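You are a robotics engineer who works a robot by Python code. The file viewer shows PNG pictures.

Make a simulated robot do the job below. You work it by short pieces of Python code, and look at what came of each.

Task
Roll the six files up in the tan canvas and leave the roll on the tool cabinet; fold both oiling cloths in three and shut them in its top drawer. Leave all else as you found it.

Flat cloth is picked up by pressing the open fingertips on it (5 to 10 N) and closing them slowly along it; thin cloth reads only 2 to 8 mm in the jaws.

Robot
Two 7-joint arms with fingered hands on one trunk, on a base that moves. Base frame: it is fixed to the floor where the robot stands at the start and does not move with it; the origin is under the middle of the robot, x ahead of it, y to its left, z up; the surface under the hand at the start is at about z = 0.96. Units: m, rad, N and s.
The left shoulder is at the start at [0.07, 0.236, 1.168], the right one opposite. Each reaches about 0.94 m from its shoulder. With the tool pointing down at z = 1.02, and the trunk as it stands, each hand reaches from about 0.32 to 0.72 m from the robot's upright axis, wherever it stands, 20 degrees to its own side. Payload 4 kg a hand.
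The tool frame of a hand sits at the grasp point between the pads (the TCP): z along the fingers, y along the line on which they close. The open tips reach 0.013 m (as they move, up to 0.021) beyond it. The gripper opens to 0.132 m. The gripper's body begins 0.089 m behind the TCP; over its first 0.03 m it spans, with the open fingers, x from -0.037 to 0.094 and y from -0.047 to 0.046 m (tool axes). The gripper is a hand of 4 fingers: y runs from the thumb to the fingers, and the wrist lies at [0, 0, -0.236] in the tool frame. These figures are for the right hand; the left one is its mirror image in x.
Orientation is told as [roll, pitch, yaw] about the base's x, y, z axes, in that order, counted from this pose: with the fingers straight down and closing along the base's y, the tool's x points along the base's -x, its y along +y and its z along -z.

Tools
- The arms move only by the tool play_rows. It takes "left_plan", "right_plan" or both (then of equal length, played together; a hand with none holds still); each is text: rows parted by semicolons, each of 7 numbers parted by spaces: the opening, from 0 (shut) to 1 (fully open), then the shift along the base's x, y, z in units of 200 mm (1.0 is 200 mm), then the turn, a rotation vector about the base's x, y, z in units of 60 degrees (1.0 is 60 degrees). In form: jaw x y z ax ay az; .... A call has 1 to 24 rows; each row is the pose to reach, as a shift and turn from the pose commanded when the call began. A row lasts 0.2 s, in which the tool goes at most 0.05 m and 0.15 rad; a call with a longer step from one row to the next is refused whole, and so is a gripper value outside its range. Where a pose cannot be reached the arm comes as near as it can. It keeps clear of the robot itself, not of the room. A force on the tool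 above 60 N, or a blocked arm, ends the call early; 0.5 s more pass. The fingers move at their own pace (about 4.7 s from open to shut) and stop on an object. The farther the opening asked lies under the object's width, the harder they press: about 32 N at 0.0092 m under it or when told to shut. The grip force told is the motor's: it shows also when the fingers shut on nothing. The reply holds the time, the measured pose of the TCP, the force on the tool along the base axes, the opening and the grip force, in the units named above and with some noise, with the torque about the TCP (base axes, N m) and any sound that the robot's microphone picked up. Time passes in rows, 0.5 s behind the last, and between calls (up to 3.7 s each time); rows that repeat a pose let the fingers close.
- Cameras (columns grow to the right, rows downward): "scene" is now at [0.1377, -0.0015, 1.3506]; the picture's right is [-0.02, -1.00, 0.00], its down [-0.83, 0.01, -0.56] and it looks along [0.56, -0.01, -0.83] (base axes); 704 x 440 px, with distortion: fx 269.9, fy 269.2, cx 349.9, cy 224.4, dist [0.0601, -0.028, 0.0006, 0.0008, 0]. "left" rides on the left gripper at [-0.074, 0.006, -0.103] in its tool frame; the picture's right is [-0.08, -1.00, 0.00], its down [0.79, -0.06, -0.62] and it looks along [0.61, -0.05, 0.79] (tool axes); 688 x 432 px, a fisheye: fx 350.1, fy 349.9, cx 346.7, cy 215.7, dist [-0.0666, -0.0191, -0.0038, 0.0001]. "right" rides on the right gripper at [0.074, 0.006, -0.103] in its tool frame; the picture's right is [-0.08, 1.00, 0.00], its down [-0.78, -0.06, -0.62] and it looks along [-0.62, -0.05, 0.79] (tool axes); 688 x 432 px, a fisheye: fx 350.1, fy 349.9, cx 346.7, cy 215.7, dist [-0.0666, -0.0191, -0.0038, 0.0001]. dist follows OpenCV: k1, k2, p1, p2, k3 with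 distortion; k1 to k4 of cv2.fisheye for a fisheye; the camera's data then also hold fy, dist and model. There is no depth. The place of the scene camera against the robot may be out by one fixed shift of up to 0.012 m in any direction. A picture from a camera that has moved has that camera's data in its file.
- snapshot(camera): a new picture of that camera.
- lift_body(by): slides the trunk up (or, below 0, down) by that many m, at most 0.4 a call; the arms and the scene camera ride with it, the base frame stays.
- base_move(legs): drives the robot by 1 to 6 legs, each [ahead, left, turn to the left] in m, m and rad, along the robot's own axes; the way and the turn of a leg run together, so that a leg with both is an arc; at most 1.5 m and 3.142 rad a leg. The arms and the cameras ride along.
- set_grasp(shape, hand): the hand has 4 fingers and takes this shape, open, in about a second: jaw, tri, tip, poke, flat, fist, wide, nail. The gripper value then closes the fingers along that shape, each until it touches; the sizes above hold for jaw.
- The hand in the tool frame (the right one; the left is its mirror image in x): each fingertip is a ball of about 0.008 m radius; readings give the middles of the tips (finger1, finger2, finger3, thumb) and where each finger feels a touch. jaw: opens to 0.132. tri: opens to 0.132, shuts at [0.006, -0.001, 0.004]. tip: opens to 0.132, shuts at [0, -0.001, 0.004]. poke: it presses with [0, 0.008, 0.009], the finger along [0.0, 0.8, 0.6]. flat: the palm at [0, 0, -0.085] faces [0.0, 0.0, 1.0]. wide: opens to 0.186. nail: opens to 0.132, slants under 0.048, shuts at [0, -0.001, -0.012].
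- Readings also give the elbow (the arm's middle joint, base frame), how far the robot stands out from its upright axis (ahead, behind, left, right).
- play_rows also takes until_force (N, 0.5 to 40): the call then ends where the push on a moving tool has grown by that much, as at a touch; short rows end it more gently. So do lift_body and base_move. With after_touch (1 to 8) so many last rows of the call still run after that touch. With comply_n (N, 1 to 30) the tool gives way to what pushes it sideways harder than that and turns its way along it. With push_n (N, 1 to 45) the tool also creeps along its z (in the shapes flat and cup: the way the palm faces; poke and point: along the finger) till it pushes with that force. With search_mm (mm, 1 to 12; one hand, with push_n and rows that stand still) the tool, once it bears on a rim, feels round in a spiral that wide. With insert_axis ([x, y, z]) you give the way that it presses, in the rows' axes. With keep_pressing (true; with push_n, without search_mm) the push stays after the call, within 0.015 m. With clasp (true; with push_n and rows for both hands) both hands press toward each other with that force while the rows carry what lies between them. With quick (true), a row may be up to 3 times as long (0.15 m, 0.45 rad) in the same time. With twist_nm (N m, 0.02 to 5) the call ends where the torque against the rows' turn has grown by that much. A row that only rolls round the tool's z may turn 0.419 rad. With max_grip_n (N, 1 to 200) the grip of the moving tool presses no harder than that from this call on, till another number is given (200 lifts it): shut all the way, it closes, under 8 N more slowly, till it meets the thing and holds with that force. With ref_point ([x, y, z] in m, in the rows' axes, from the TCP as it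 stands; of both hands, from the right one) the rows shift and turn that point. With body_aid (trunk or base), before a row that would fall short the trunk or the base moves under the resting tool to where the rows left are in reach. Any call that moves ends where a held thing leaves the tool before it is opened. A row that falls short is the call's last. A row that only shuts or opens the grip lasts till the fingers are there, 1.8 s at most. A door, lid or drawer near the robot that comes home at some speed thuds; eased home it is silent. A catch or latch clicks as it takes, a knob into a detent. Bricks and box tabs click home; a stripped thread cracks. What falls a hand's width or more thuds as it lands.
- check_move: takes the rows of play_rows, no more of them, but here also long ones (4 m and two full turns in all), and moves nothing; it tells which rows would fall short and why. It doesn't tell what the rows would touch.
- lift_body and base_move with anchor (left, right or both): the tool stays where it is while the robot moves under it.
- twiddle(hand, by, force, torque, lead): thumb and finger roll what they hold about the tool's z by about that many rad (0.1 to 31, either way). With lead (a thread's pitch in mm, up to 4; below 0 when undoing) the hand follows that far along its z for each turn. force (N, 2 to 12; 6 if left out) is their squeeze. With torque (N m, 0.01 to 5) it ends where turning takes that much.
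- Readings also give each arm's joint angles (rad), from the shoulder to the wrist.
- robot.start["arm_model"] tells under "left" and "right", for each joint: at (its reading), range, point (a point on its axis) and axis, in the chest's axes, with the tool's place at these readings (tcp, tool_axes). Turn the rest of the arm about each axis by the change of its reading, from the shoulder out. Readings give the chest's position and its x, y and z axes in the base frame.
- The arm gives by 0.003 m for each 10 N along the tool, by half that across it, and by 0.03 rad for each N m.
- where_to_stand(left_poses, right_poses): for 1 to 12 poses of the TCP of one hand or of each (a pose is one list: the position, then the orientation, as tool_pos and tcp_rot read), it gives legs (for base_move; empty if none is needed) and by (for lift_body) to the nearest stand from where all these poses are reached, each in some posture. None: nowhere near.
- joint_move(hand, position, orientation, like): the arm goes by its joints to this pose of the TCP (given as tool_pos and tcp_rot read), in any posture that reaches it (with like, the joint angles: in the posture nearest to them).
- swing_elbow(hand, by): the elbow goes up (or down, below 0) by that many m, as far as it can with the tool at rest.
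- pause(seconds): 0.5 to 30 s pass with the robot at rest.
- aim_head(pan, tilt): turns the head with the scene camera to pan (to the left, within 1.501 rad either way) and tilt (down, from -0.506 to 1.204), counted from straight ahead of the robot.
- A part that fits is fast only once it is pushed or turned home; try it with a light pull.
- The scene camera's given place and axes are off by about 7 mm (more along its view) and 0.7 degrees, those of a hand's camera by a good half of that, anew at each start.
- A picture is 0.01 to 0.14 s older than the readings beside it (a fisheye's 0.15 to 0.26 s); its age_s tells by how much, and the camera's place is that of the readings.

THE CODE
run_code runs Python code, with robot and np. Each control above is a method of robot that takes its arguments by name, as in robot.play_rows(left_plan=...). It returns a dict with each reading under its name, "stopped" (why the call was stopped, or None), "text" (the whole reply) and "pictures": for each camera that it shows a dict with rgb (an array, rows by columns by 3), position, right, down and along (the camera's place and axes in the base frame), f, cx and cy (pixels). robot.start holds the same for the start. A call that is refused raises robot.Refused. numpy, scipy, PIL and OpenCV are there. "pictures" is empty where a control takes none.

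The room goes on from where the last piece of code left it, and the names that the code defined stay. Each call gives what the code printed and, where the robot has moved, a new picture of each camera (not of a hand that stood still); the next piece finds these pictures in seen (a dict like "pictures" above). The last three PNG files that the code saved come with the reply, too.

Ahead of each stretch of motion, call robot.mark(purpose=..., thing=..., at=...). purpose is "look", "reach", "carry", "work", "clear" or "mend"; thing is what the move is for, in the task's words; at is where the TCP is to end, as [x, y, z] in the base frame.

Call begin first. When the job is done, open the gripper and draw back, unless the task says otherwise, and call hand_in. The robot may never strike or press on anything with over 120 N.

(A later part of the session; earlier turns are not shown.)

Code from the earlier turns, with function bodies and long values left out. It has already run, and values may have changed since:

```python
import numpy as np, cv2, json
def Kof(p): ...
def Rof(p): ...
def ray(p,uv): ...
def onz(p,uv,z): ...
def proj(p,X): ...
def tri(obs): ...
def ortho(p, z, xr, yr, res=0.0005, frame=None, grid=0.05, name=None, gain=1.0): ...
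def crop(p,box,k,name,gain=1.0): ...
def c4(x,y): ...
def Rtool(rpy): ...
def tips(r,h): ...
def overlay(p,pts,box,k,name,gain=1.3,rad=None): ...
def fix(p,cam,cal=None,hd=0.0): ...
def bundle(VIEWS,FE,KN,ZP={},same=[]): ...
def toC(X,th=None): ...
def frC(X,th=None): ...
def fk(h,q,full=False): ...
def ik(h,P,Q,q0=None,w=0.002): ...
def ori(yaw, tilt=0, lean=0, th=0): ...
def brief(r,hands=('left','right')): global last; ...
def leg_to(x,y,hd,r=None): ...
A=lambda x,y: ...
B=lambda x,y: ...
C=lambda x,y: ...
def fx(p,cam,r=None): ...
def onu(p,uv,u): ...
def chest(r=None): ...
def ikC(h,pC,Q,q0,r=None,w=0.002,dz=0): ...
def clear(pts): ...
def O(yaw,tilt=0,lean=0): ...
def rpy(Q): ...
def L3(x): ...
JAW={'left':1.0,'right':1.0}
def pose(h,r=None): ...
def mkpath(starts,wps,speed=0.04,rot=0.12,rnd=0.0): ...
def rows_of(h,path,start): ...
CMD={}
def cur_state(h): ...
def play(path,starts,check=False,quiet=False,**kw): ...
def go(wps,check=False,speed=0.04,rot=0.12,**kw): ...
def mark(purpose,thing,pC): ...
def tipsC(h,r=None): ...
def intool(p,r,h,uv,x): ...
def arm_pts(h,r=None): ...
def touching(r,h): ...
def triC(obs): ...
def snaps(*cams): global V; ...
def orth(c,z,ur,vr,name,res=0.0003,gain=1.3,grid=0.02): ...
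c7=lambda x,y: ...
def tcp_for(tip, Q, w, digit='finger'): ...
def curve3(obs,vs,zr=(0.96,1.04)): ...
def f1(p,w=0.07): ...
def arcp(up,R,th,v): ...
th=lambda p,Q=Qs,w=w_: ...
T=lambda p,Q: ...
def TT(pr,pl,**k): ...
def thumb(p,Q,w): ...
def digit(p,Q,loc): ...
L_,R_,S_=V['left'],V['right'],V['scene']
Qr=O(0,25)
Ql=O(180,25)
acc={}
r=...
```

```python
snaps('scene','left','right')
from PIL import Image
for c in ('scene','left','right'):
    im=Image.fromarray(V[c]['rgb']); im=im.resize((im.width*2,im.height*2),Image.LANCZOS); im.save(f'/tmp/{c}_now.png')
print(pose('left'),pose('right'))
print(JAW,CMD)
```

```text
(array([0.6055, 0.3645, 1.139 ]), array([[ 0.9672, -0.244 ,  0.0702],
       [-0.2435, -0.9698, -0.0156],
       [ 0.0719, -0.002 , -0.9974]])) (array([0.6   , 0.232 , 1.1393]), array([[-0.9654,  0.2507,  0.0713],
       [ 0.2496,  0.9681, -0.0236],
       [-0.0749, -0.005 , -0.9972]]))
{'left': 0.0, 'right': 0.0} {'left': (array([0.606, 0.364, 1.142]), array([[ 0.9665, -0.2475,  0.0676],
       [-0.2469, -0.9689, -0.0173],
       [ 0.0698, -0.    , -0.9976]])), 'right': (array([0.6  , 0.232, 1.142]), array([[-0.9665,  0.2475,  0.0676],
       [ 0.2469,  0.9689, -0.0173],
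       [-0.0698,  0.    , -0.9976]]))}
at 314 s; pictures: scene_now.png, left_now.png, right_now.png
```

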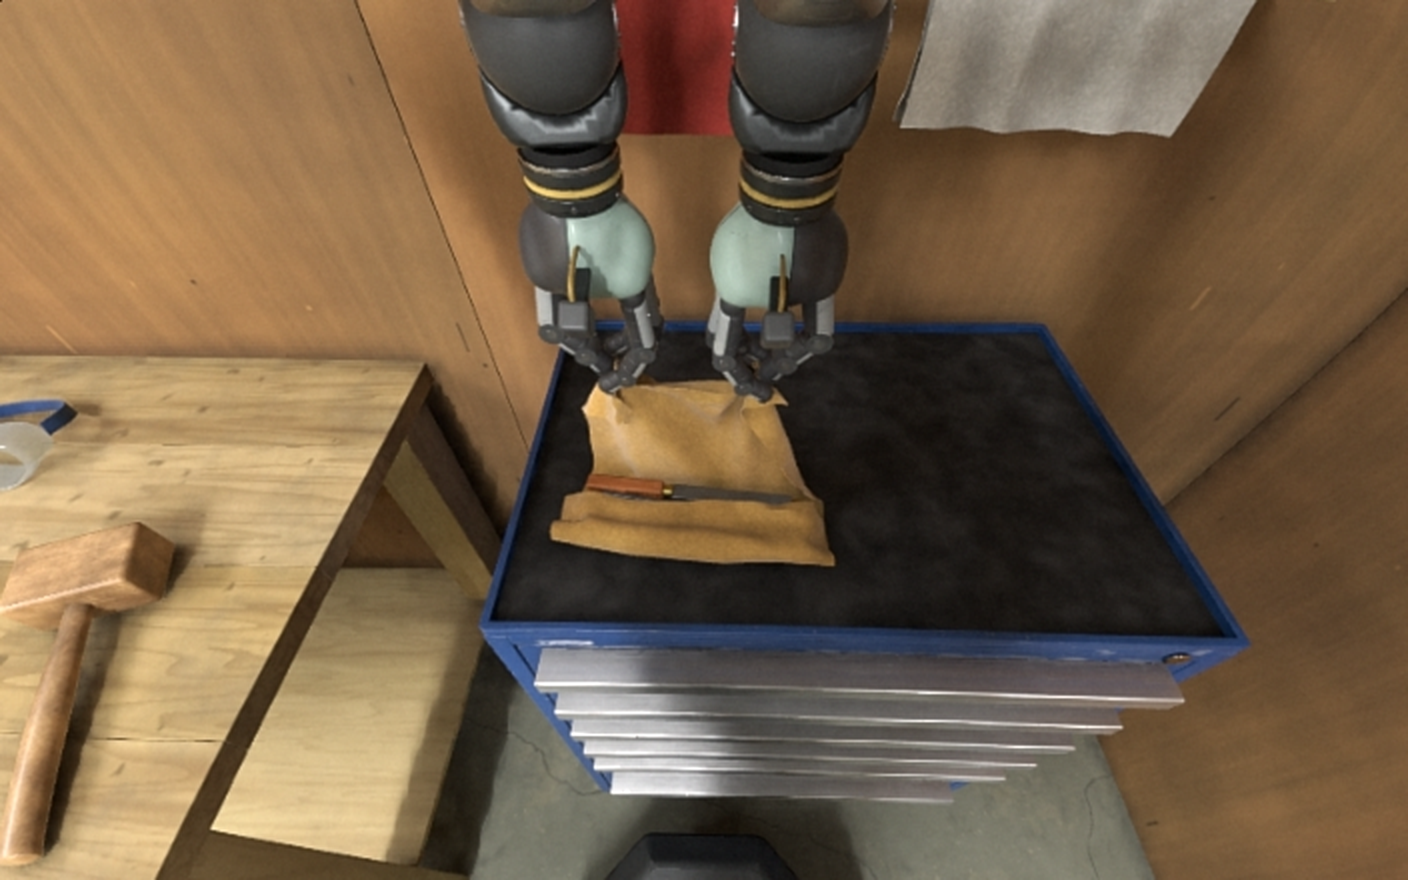

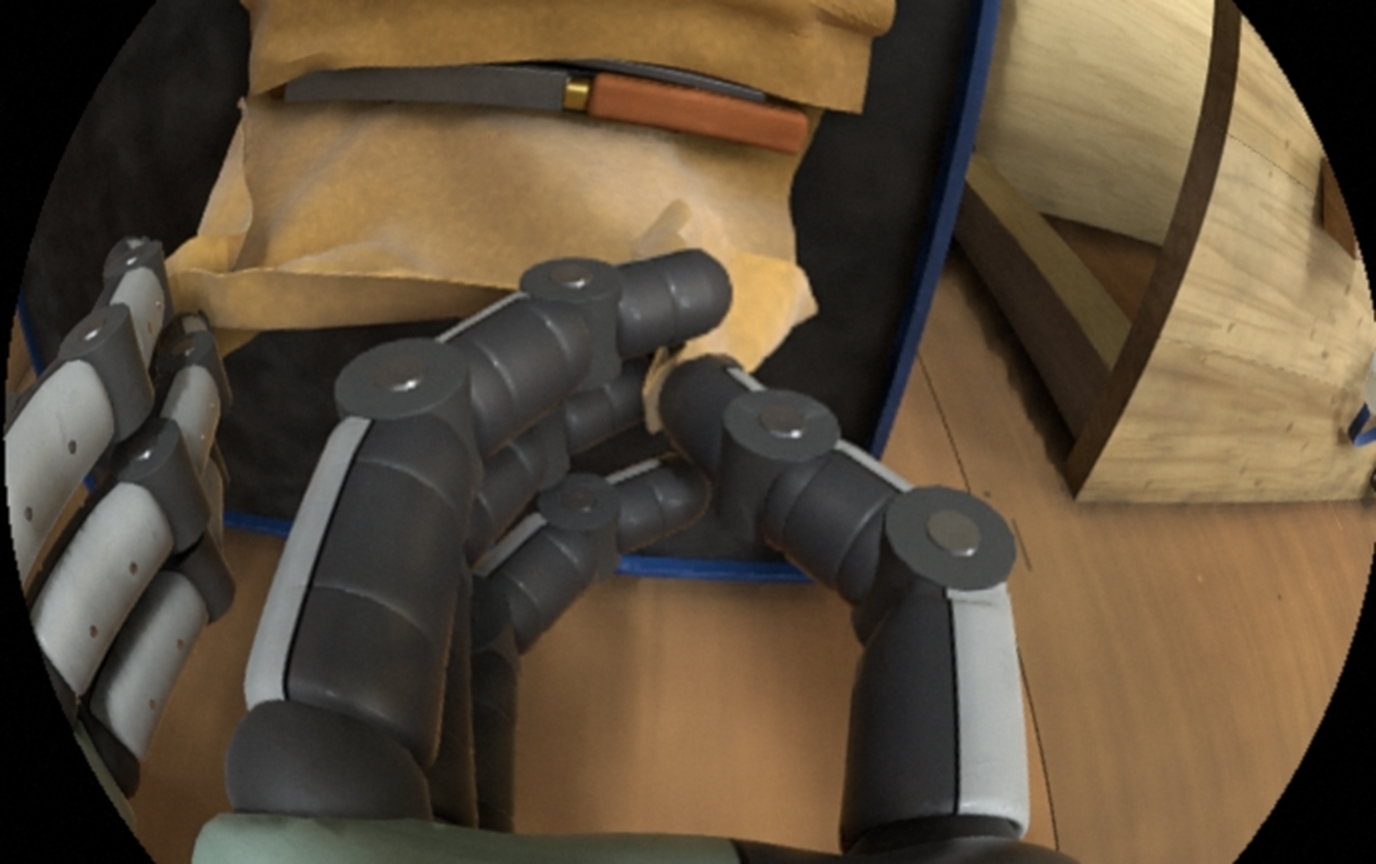

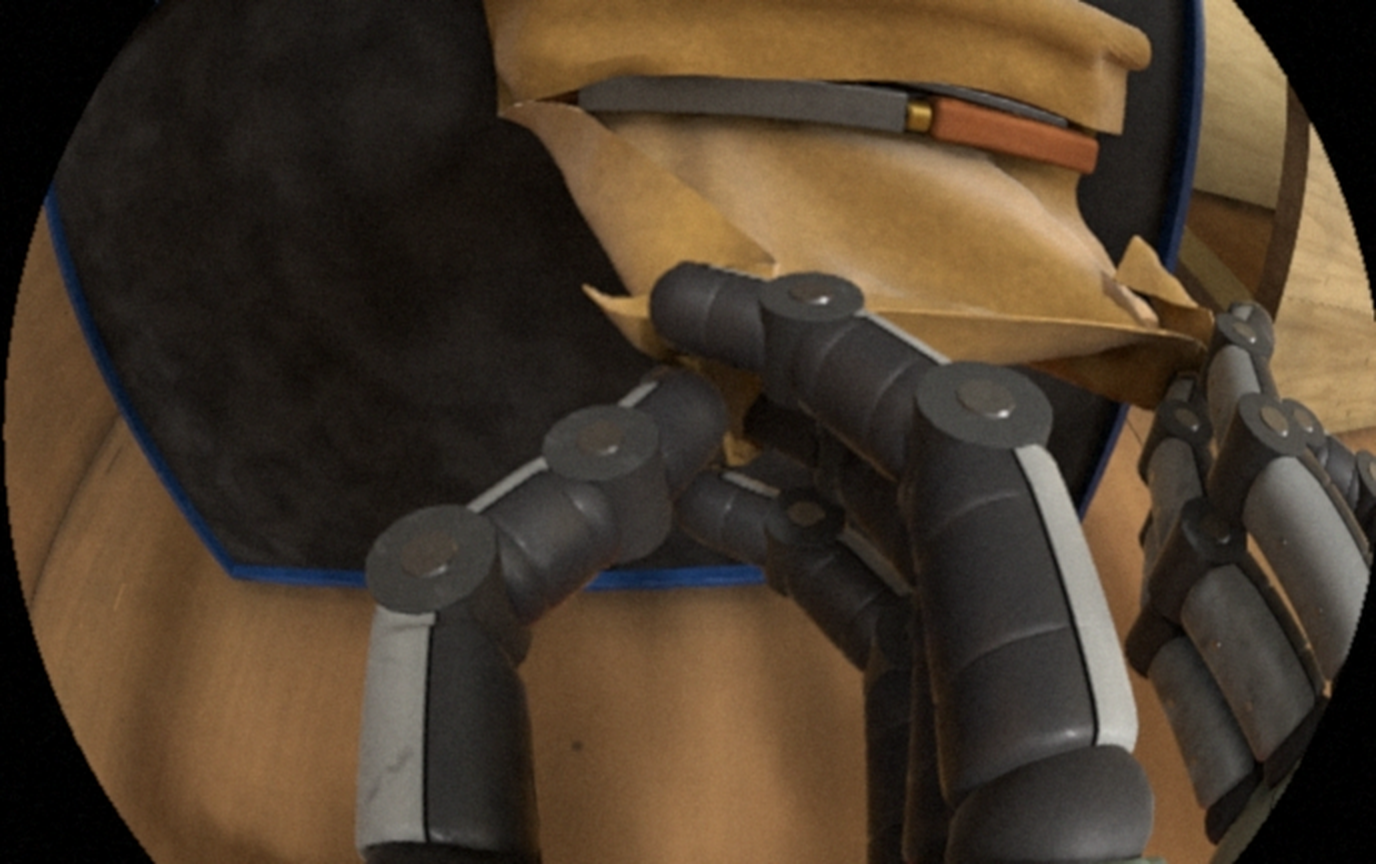

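```python
mark('work','tan canvas',[0.52,0.30,1.135])
QL=O(180,0);QR=O(0,0)
r=go([dict(left=([0.575,0.366,1.149],O(180,2),0),right=([0.570,0.234,1.143],O(0,2),0),s=0.012),
      dict(left=([0.545,0.367,1.147],O(180,0),0),right=([0.542,0.235,1.138],O(0,0),0),s=0.012),
      dict(left=([0.520,0.368,1.139],O(180,-2),0),right=([0.517,0.236,1.129],O(0,-2),0),s=0.012)])
snaps('scene','left','right')
for c in ('left','right'):
    im=Image.fromarray(V[c]['rgb']); im=im.resize((im.width*2,im.height*2),Image.LANCZOS); im.save(f'/tmp/{c}_now.png')
crop(V['scene'],(240,170,460,330),6,'/tmp/sc.png',1.1) if False else None
import inspect
```

```text
t 316.3 stopped: None base [0.1633, 0.235, -0.249] chest z 1.27
  left C [0.5197 0.3686 1.1364] rot [-0.002, -0.033, 2.894] F [ 0.6 -0.3 -0.2] w 0.0 gf 11.8 q [2.412, 0.447, -1.984, 2.086, -1.178, 0.672, 1.607]
  right C [0.5169 0.2359 1.1267] rot [0.0, 0.031, -0.252] F [ 0.3 -0.8  0.1] w 0.0 gf 12.6 q [2.307, 0.309, -1.869, 2.004, -1.206, 0.637, 1.707]
   > left joints allow a turn about the tool's z of: [4.712, -1.396]
   > right joints allow a turn about the tool's z of: [1.222, -5.061]
   > stops so far: 1, the hardest at 90 N
at 317 s; pictures: scene, right, left, left_now.png, right_now.png
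```

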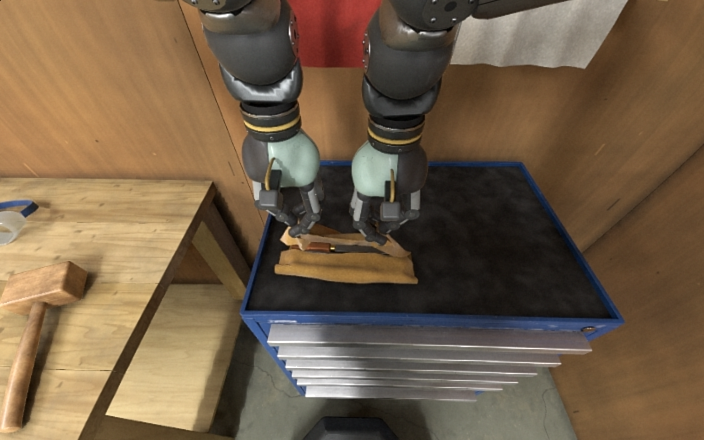

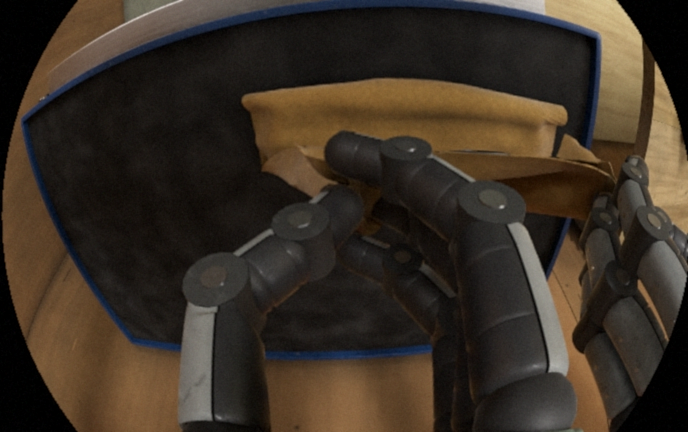

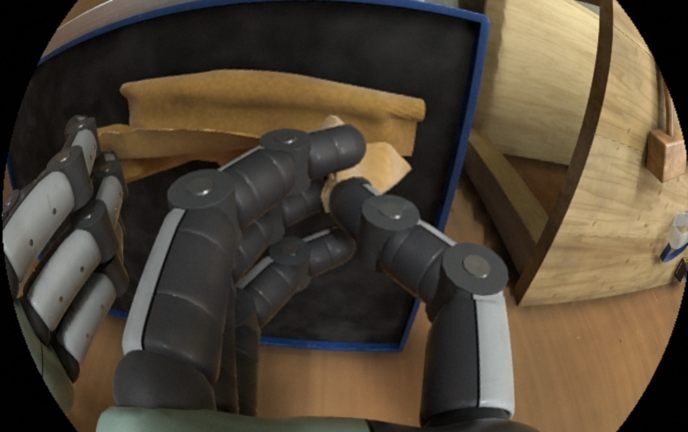

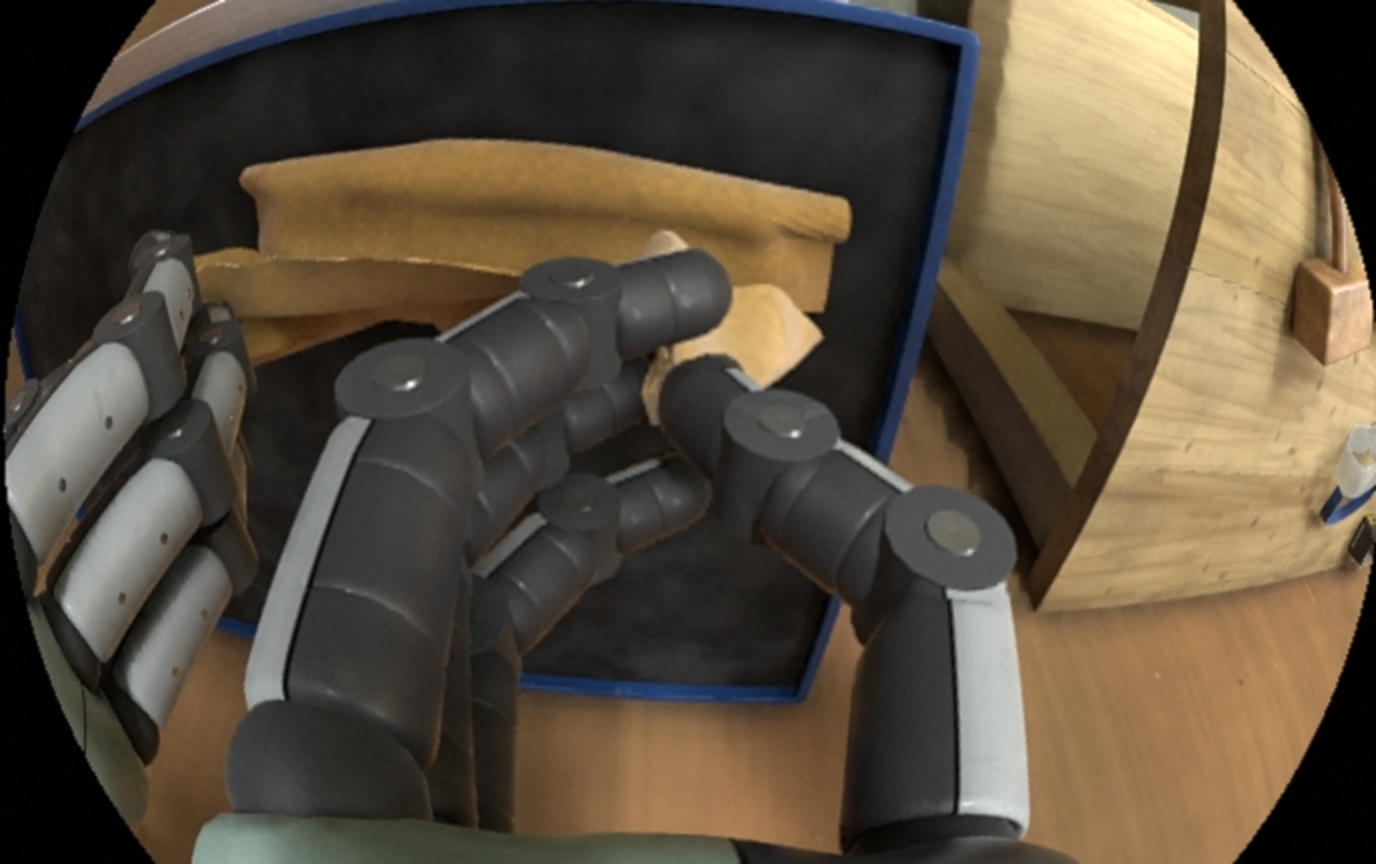

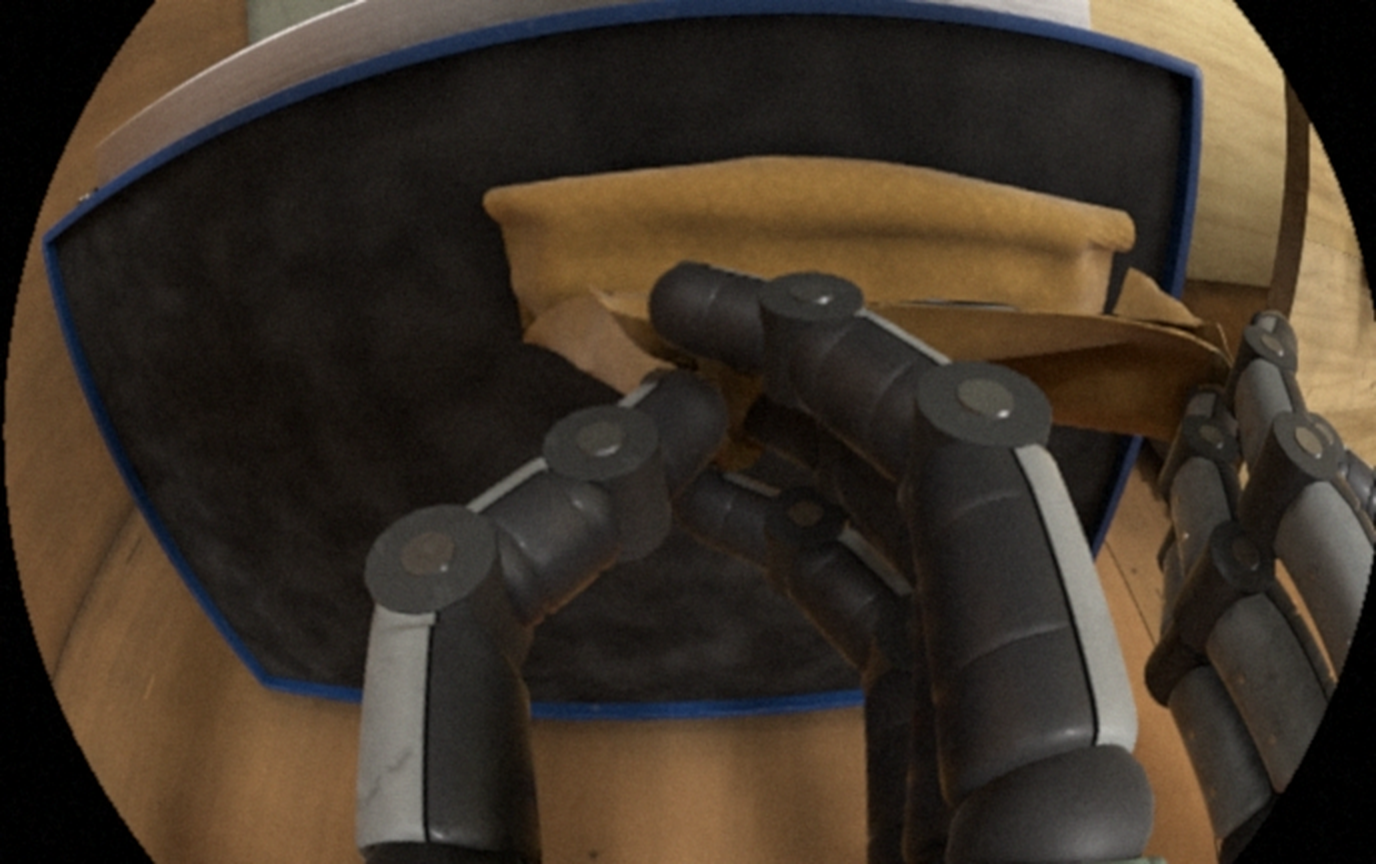

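```python
crop(V['scene'],(260,200,440,310),8,'/tmp/sc.png',1.2)
```

```text
at 317 s; pictures: sc.png
```

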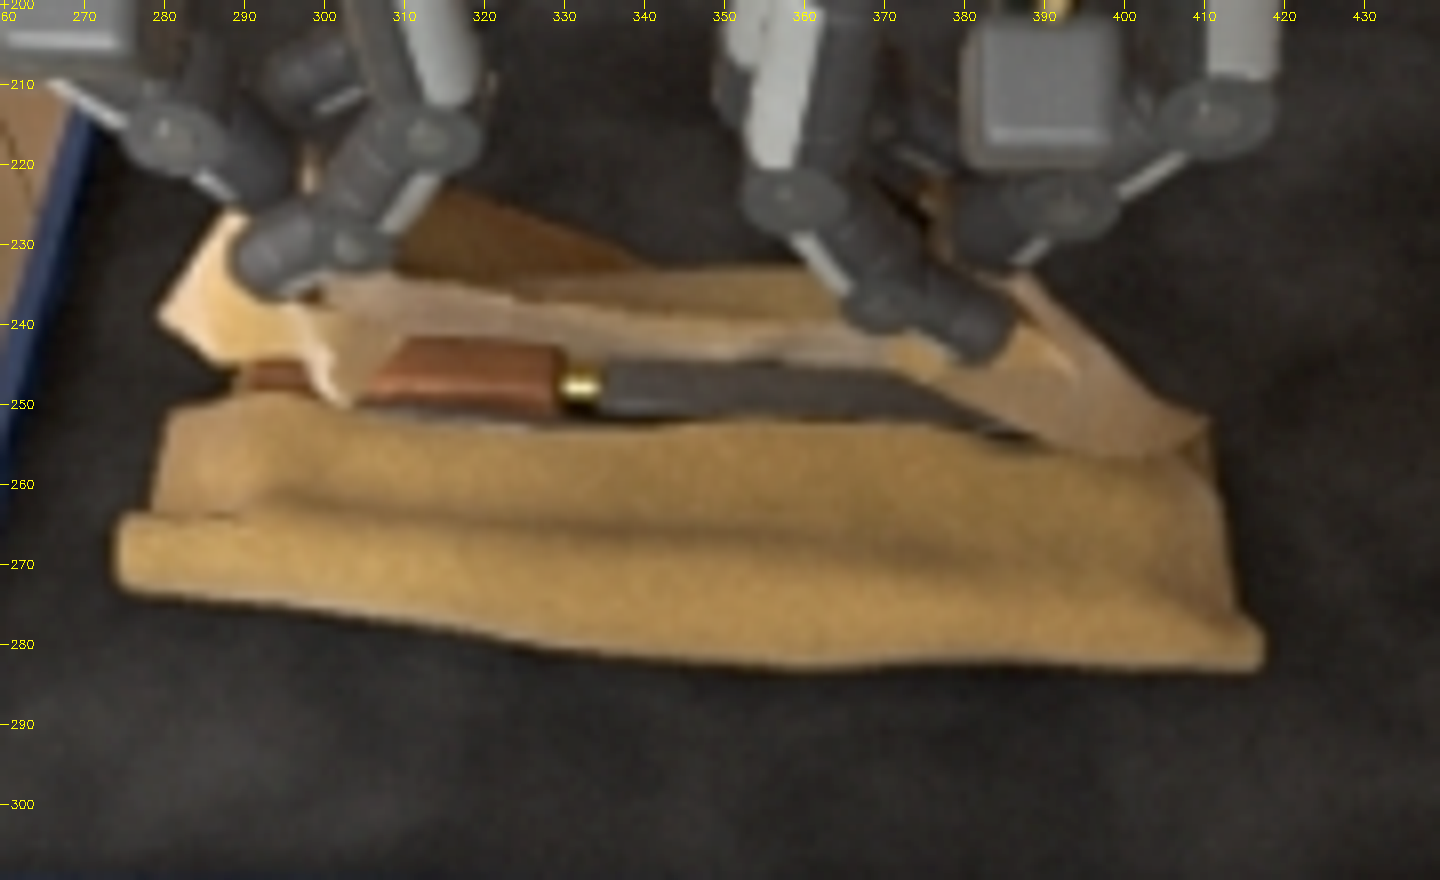

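```python
for h,v,yaw in(('left',0.366,180),('right',0.234,0)):
    q0=np.array(last[h]['joints']) if isinstance(last.get(h),dict) and 'joints' in last[h] else None
    print(h, q0 is not None)
print([k for k in last.keys()])
```

```text
left False
right False
['stopped', 'text', 'clock', 'left_tool_pos', 'left_tcp_rot', 'left_ft_force', 'left_torque', 'left_grip_width', 'left_grip_force', 'left_shape', 'left_fingertips', 'left_joint angles', 'left_elbow', 'right_tool_pos', 'right_tcp_rot', 'right_ft_force', 'right_torque', 'right_grip_width', 'right_grip_force', 'right_shape', 'right_fingertips', 'right_joint angles', 'right_elbow', "left joints allow a turn about the tool's z of", "right joints allow a turn about the tool's z of", 'trunk travel left (down, up)', 'robot x, y, heading', 'stands out', 'chest position', 'chest axes', 'head pan, tilt', 'stops so far', 'pictures']
at 317 s; pictures: none, as the robot has not moved
```

```python
path=[(0.60,1.135,4),(0.68,1.115,14),(0.735,1.07,24),(0.76,1.035,28),(0.835,1.03,32)]
for h,v,yaw in(('left',0.366,180),('right',0.234,0)):
    q=np.array(last[h+'_joint angles'])
    for u,z,t in path:
        q,e,er,pts=ikC(h,[u,v,z],O(yaw,t),q)
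        print(h,u,z,t,round(e,4),round(er,3),round(clear(pts),3),np.round(q,2))
wps=[dict(left=([u,0.366,z],O(180,t),0),right=([u-0.004,0.234,z],O(0,t),0)) for u,z,t in path]
print(go(wps,check=True))
```

```text
left 0.6 1.135 4 0.0 0.0 0.139 [ 2.38  0.36 -2.08  1.87 -1.16  0.59  1.45]
left 0.68 1.115 14 0.0 0.0 0.1 [ 2.31  0.31 -2.16  1.75 -1.08  0.39  1.39]
left 0.735 1.07 24 0.0 0.0 0.084 [ 2.21  0.29 -2.22  1.72 -0.96  0.13  1.4 ]
left 0.76 1.035 28 0.0 0.0 0.075 [ 2.13  0.27 -2.26  1.69 -0.9  -0.    1.39]
left 0.835 1.03 32 0.0 0.0 0.02 [ 2.05  0.19 -2.31  1.43 -0.81  0.02  1.27]
right 0.6 1.135 4 0.0 0.0 0.14 [ 2.31  0.24 -1.99  1.78 -1.2   0.59  1.51]
right 0.68 1.115 14 0.0 0.0 0.1 [ 2.26  0.19 -2.08  1.66 -1.12  0.4   1.45]
right 0.735 1.07 24 0.0 0.0 0.084 [ 2.17  0.16 -2.15  1.63 -1.01  0.14  1.46]
right 0.76 1.035 28 0.0 0.0 0.075 [ 2.09  0.14 -2.2   1.6  -0.95  0.02  1.45]
right 0.835 1.03 32 0.0 0.0 0.02 [ 2.01  0.06 -2.26  1.33 -0.86  0.04  1.32]
12 rows; every row is in reach
left fingertips at the last pose, as now bent (base frame): [[0.882, 0.153, 1.013], [0.9, 0.136, 1.021], [0.92, 0.143, 1.037], [0.902, 0.153, 1.026]]
right fingertips at the last pose, as now bent (base frame): [[0.846, 0.025, 1.013], [0.87, 0.032, 1.022], [0.884, 0.016, 1.037], [0.863, 0.016, 1.026]]
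{'stopped': None, 'text': 'every row is in reach\nleft fingertips at the last pose, as now bent (base frame): [[0.882, 0.153, 1.013], [0.9, 0.136, 1.021], [0.92, 0.143, 1.037], [0.902, 0.153, 1.026]]\nright fingertips at the last pose, as now bent (base frame): [[0.846, 0.025, 1.013], [0.87, 0.032, 1.022], [0.884, 0.016, 1.037], [0.863, 0.016, 1.026]]', 'every row is in reach': '', 'left fingertips at the last pose, as now bent (base frame)': [[0.882, 0.153, 1.013], [0.9, 0.136, 1.021], [0.92, 0.143, 1.037], [0.902, 0.153, 1.026]], 'right fingertips at the last pose, as now bent (base frame)': [[0.846, 0.025, 1.013], [0.87, 0.032, 1.022], [0.884, 0.016, 1.037], [0.863, 0.016, 1.026]], 'pictures': {}}
at 317 s; pictures: scene
```

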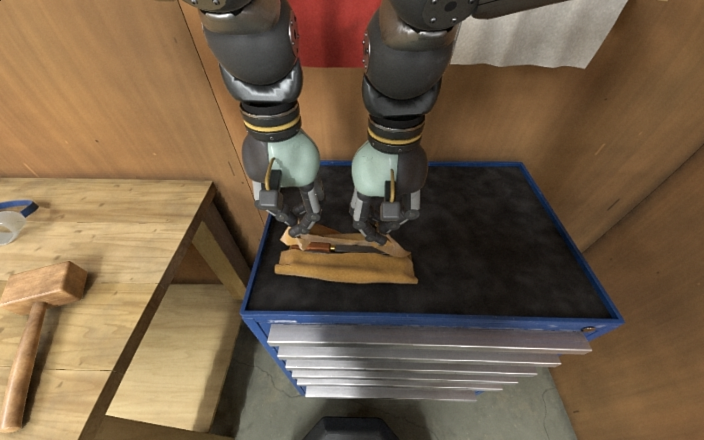

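```python
mark('work','tan canvas',[0.835,0.30,1.03])
path=[(0.60,1.137,4,0.03),(0.68,1.117,14,0.03),(0.735,1.075,24,0.03),(0.762,1.04,29,0.025),(0.84,1.03,34,0.012)]
wps=[dict(left=([u,0.366,z],O(180,t),0),right=([u-0.003,0.234,z],O(0,t),0),s=s) for u,z,t,s in path]
r=go(wps)
snaps('scene','left','right')
orth('scene',0.975,(0.43,0.90),(0.08,0.50),'/tmp/o.png',res=0.0005)
```

```text
t 320.7 stopped: None base [0.1633, 0.235, -0.249] chest z 1.2686
  left C [0.8395 0.3667 1.0278] rot [-0.007, 0.595, 2.89] F [0.3 0.3 0.7] w 0.0 gf 12.2 q [1.981, 0.255, -2.173, 1.445, -0.911, -0.108, 1.211]
  right C [0.8367 0.2335 1.0278] rot [-0.005, -0.597, -0.251] F [-0.1 -0.   0.6] w 0.0 gf 12.0 q [1.96, 0.12, -2.145, 1.363, -0.951, -0.091, 1.279]
   > left joints allow a turn about the tool's z of: [4.363, -2.094]
   > right joints allow a turn about the tool's z of: [2.269, -4.538]
   > stops so far: 1, the hardest at 90 N
at 321 s; pictures: scene, right, left, o.png
```

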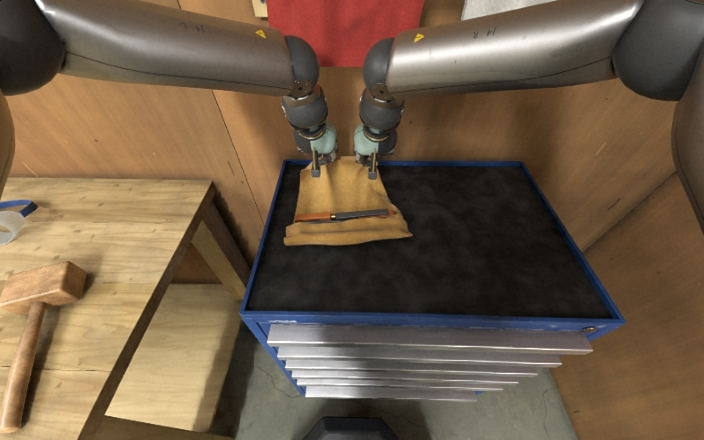

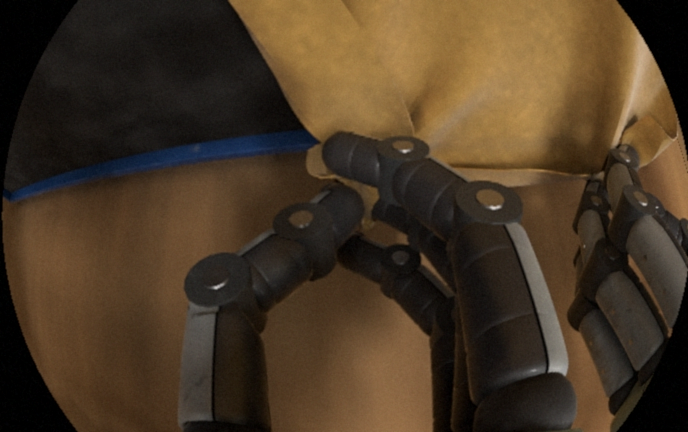

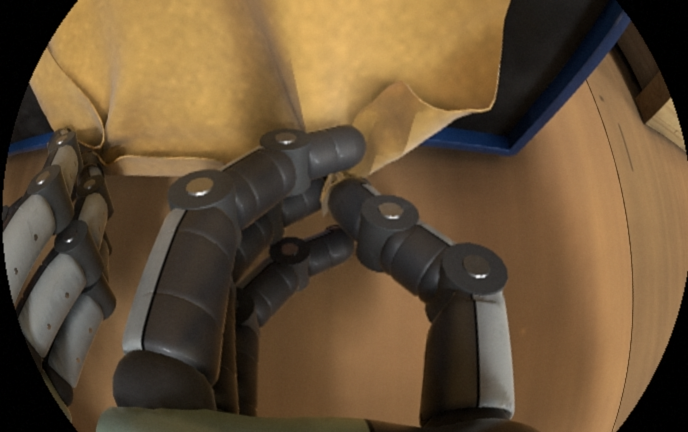

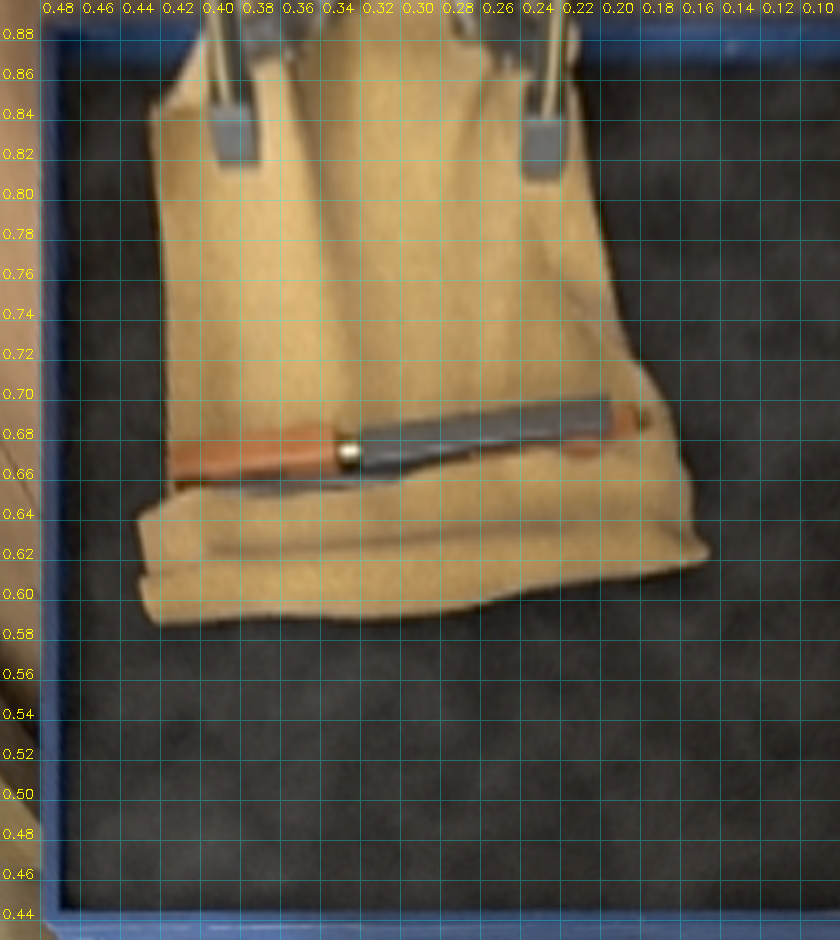

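```python
mark('work','tan canvas',[0.645,0.302,1.146])
path=[(0.79,1.085,24,0.025),(0.725,1.136,14,0.02),(0.675,1.148,8,0.014),(0.643,1.147,4,0.012)]
wps=[dict(left=([u,0.368,z],O(180,t),0),right=([u,0.236,z-0.002],O(0,t),0),s=s) for u,z,t,s in path]
r=go(wps)
snaps('scene','left','right')
for c in ('left','right'):
    im=Image.fromarray(V[c]['rgb']); im=im.resize((im.width*2,im.height*2),Image.LANCZOS); im.save(f'/tmp/{c}_now.png')
orth('scene',0.975,(0.50,0.80),(0.08,0.50),'/tmp/o.png',res=0.0004)
```

```text
t 324.4 stopped: None base [0.1633, 0.235, -0.249] chest z 1.2695
  left C [0.6429 0.368  1.1445] rot [-0.003, 0.068, 2.893] F [-0.  -0.3  0. ] w 0.0 gf 11.5 q [2.325, 0.321, -2.07, 1.693, -1.243, 0.604, 1.307]
  right C [0.6429 0.2361 1.143 ] rot [-0.003, -0.072, -0.253] F [ 0.4 -0.6 -0.1] w 0.0 gf 11.8 q [2.29, 0.182, -2.019, 1.6, -1.241, 0.621, 1.382]
   > left joints allow a turn about the tool's z of: [4.538, -1.745]
   > right joints allow a turn about the tool's z of: [1.571, -4.712]
   > stops so far: 1, the hardest at 90 N
at 325 s; pictures: scene, right, left, left_now.png, right_now.png, o.png
```

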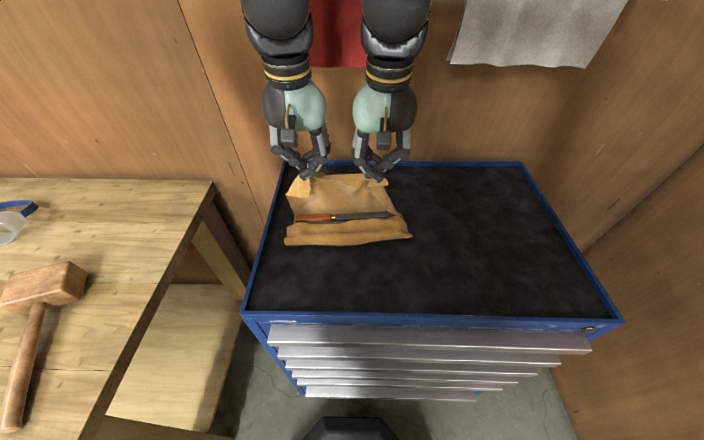

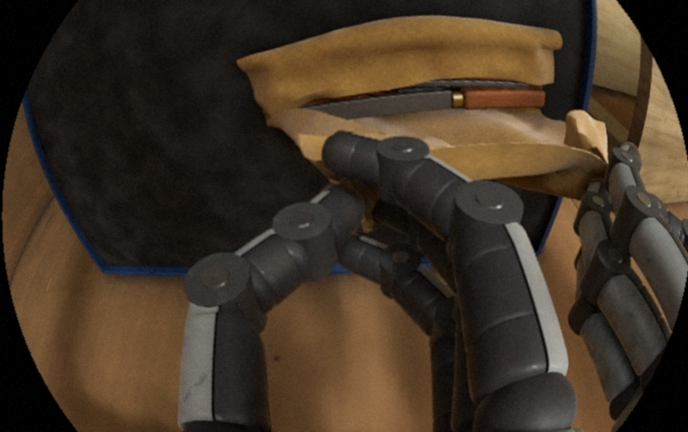

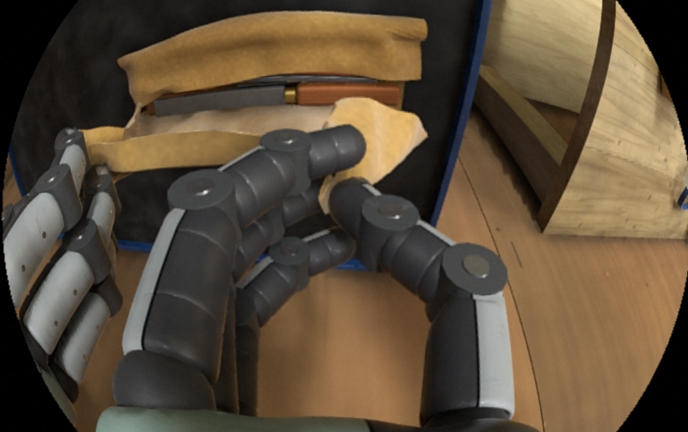

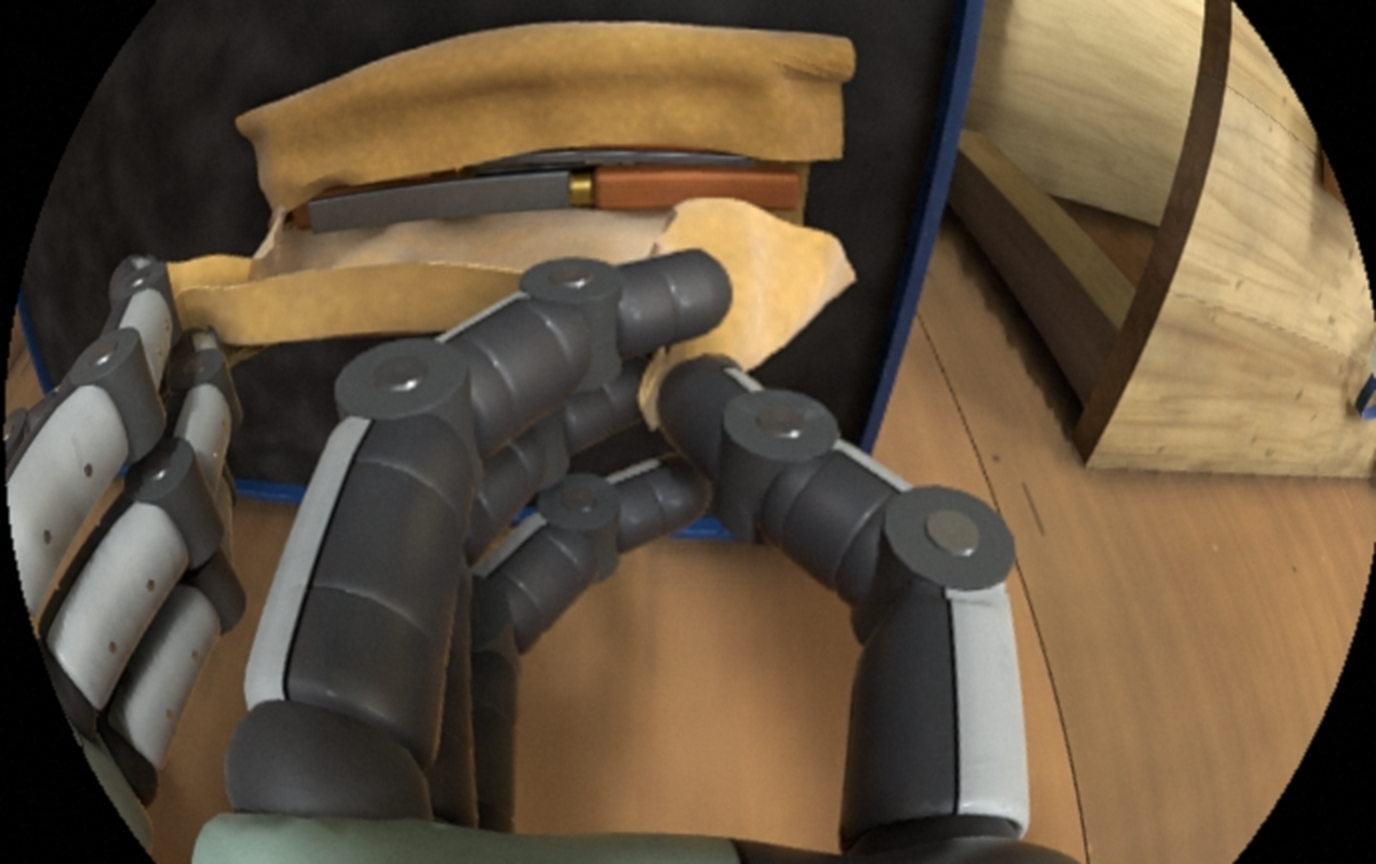

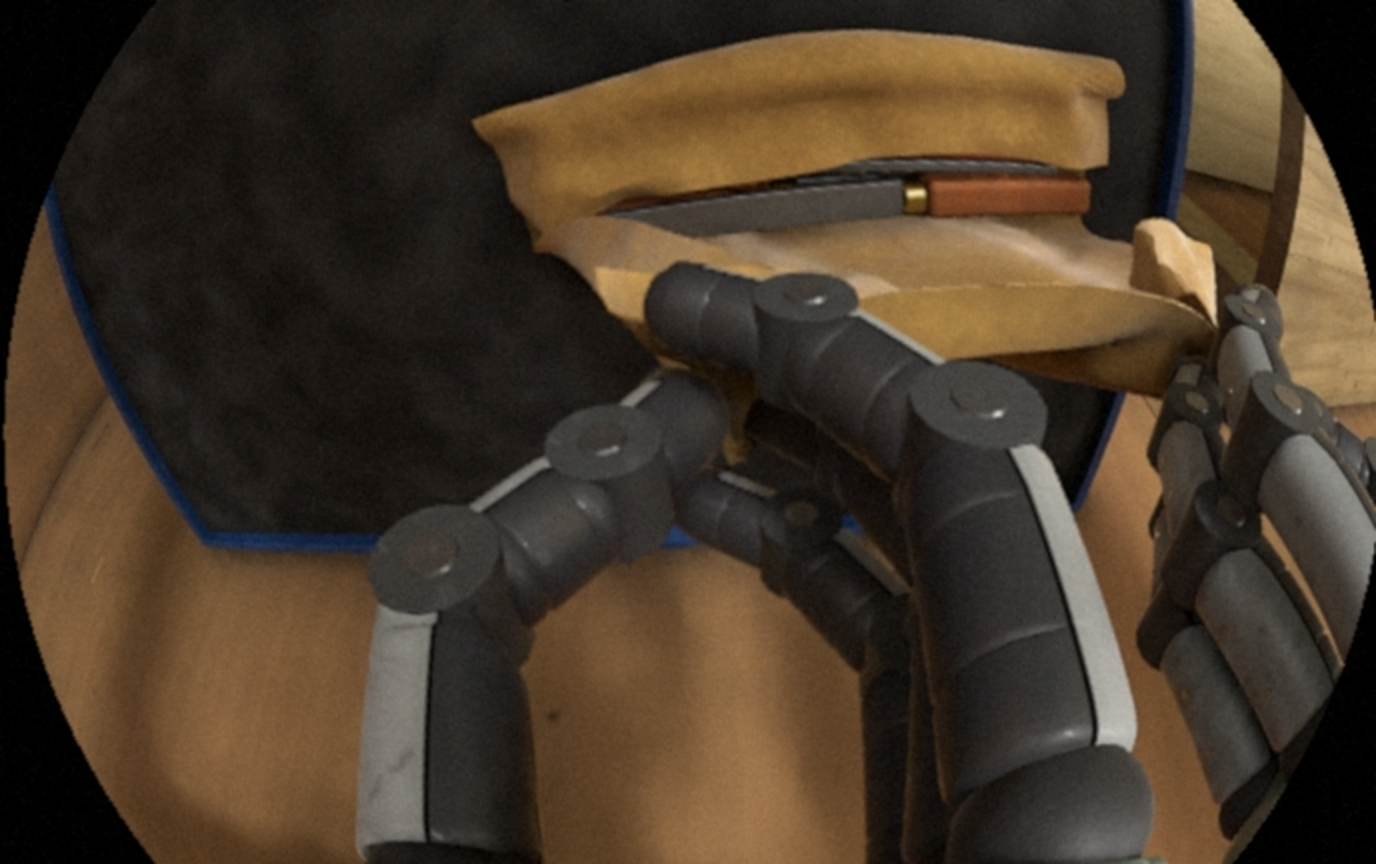

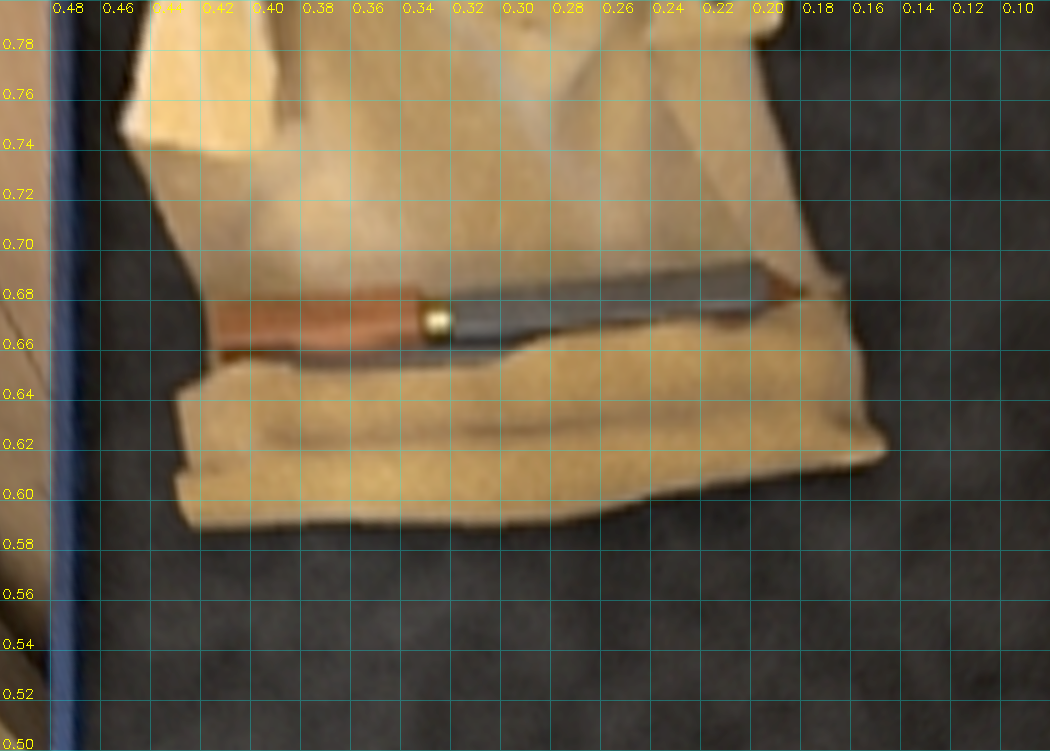

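```python
mark('work','tan canvas',[0.61,0.304,1.157])
wps=[dict(left=([0.608,0.370,1.159],O(180,2),0),right=([0.612,0.238,1.152],O(0,2),0),s=0.008)]
r=go(wps)
snaps('scene','left','right')
for c in ('left','right'):
    im=Image.fromarray(V[c]['rgb']); im=im.resize((im.width*2,im.height*2),Image.LANCZOS); im.save(f'/tmp/{c}_now.png')
orth('scene',0.975,(0.50,0.80),(0.08,0.50),'/tmp/o.png',res=0.0004)
```

```text
t 326.3 stopped: None base [0.1633, 0.235, -0.249] chest z 1.2689
  left C [0.6077 0.3701 1.156 ] rot [-0.004, 0.039, 2.894] F [ 0.3  0.2 -0.3] w 0.0 gf 12.8 q [2.407, 0.349, -2.086, 1.803, -1.206, 0.67, 1.382]
  right C [0.6126 0.238  1.1505] rot [-0.005, -0.04, -0.253] F [ 0.4 -0.7 -0.3] w 0.0 gf 11.9 q [2.349, 0.195, -2.025, 1.689, -1.203, 0.679, 1.457]
   > left joints allow a turn about the tool's z of: [4.538, -1.571]
   > right joints allow a turn about the tool's z of: [1.571, -4.712]
   > stops so far: 1, the hardest at 90 N
at 327 s; pictures: scene, right, left, left_now.png, right_now.png, o.png
```

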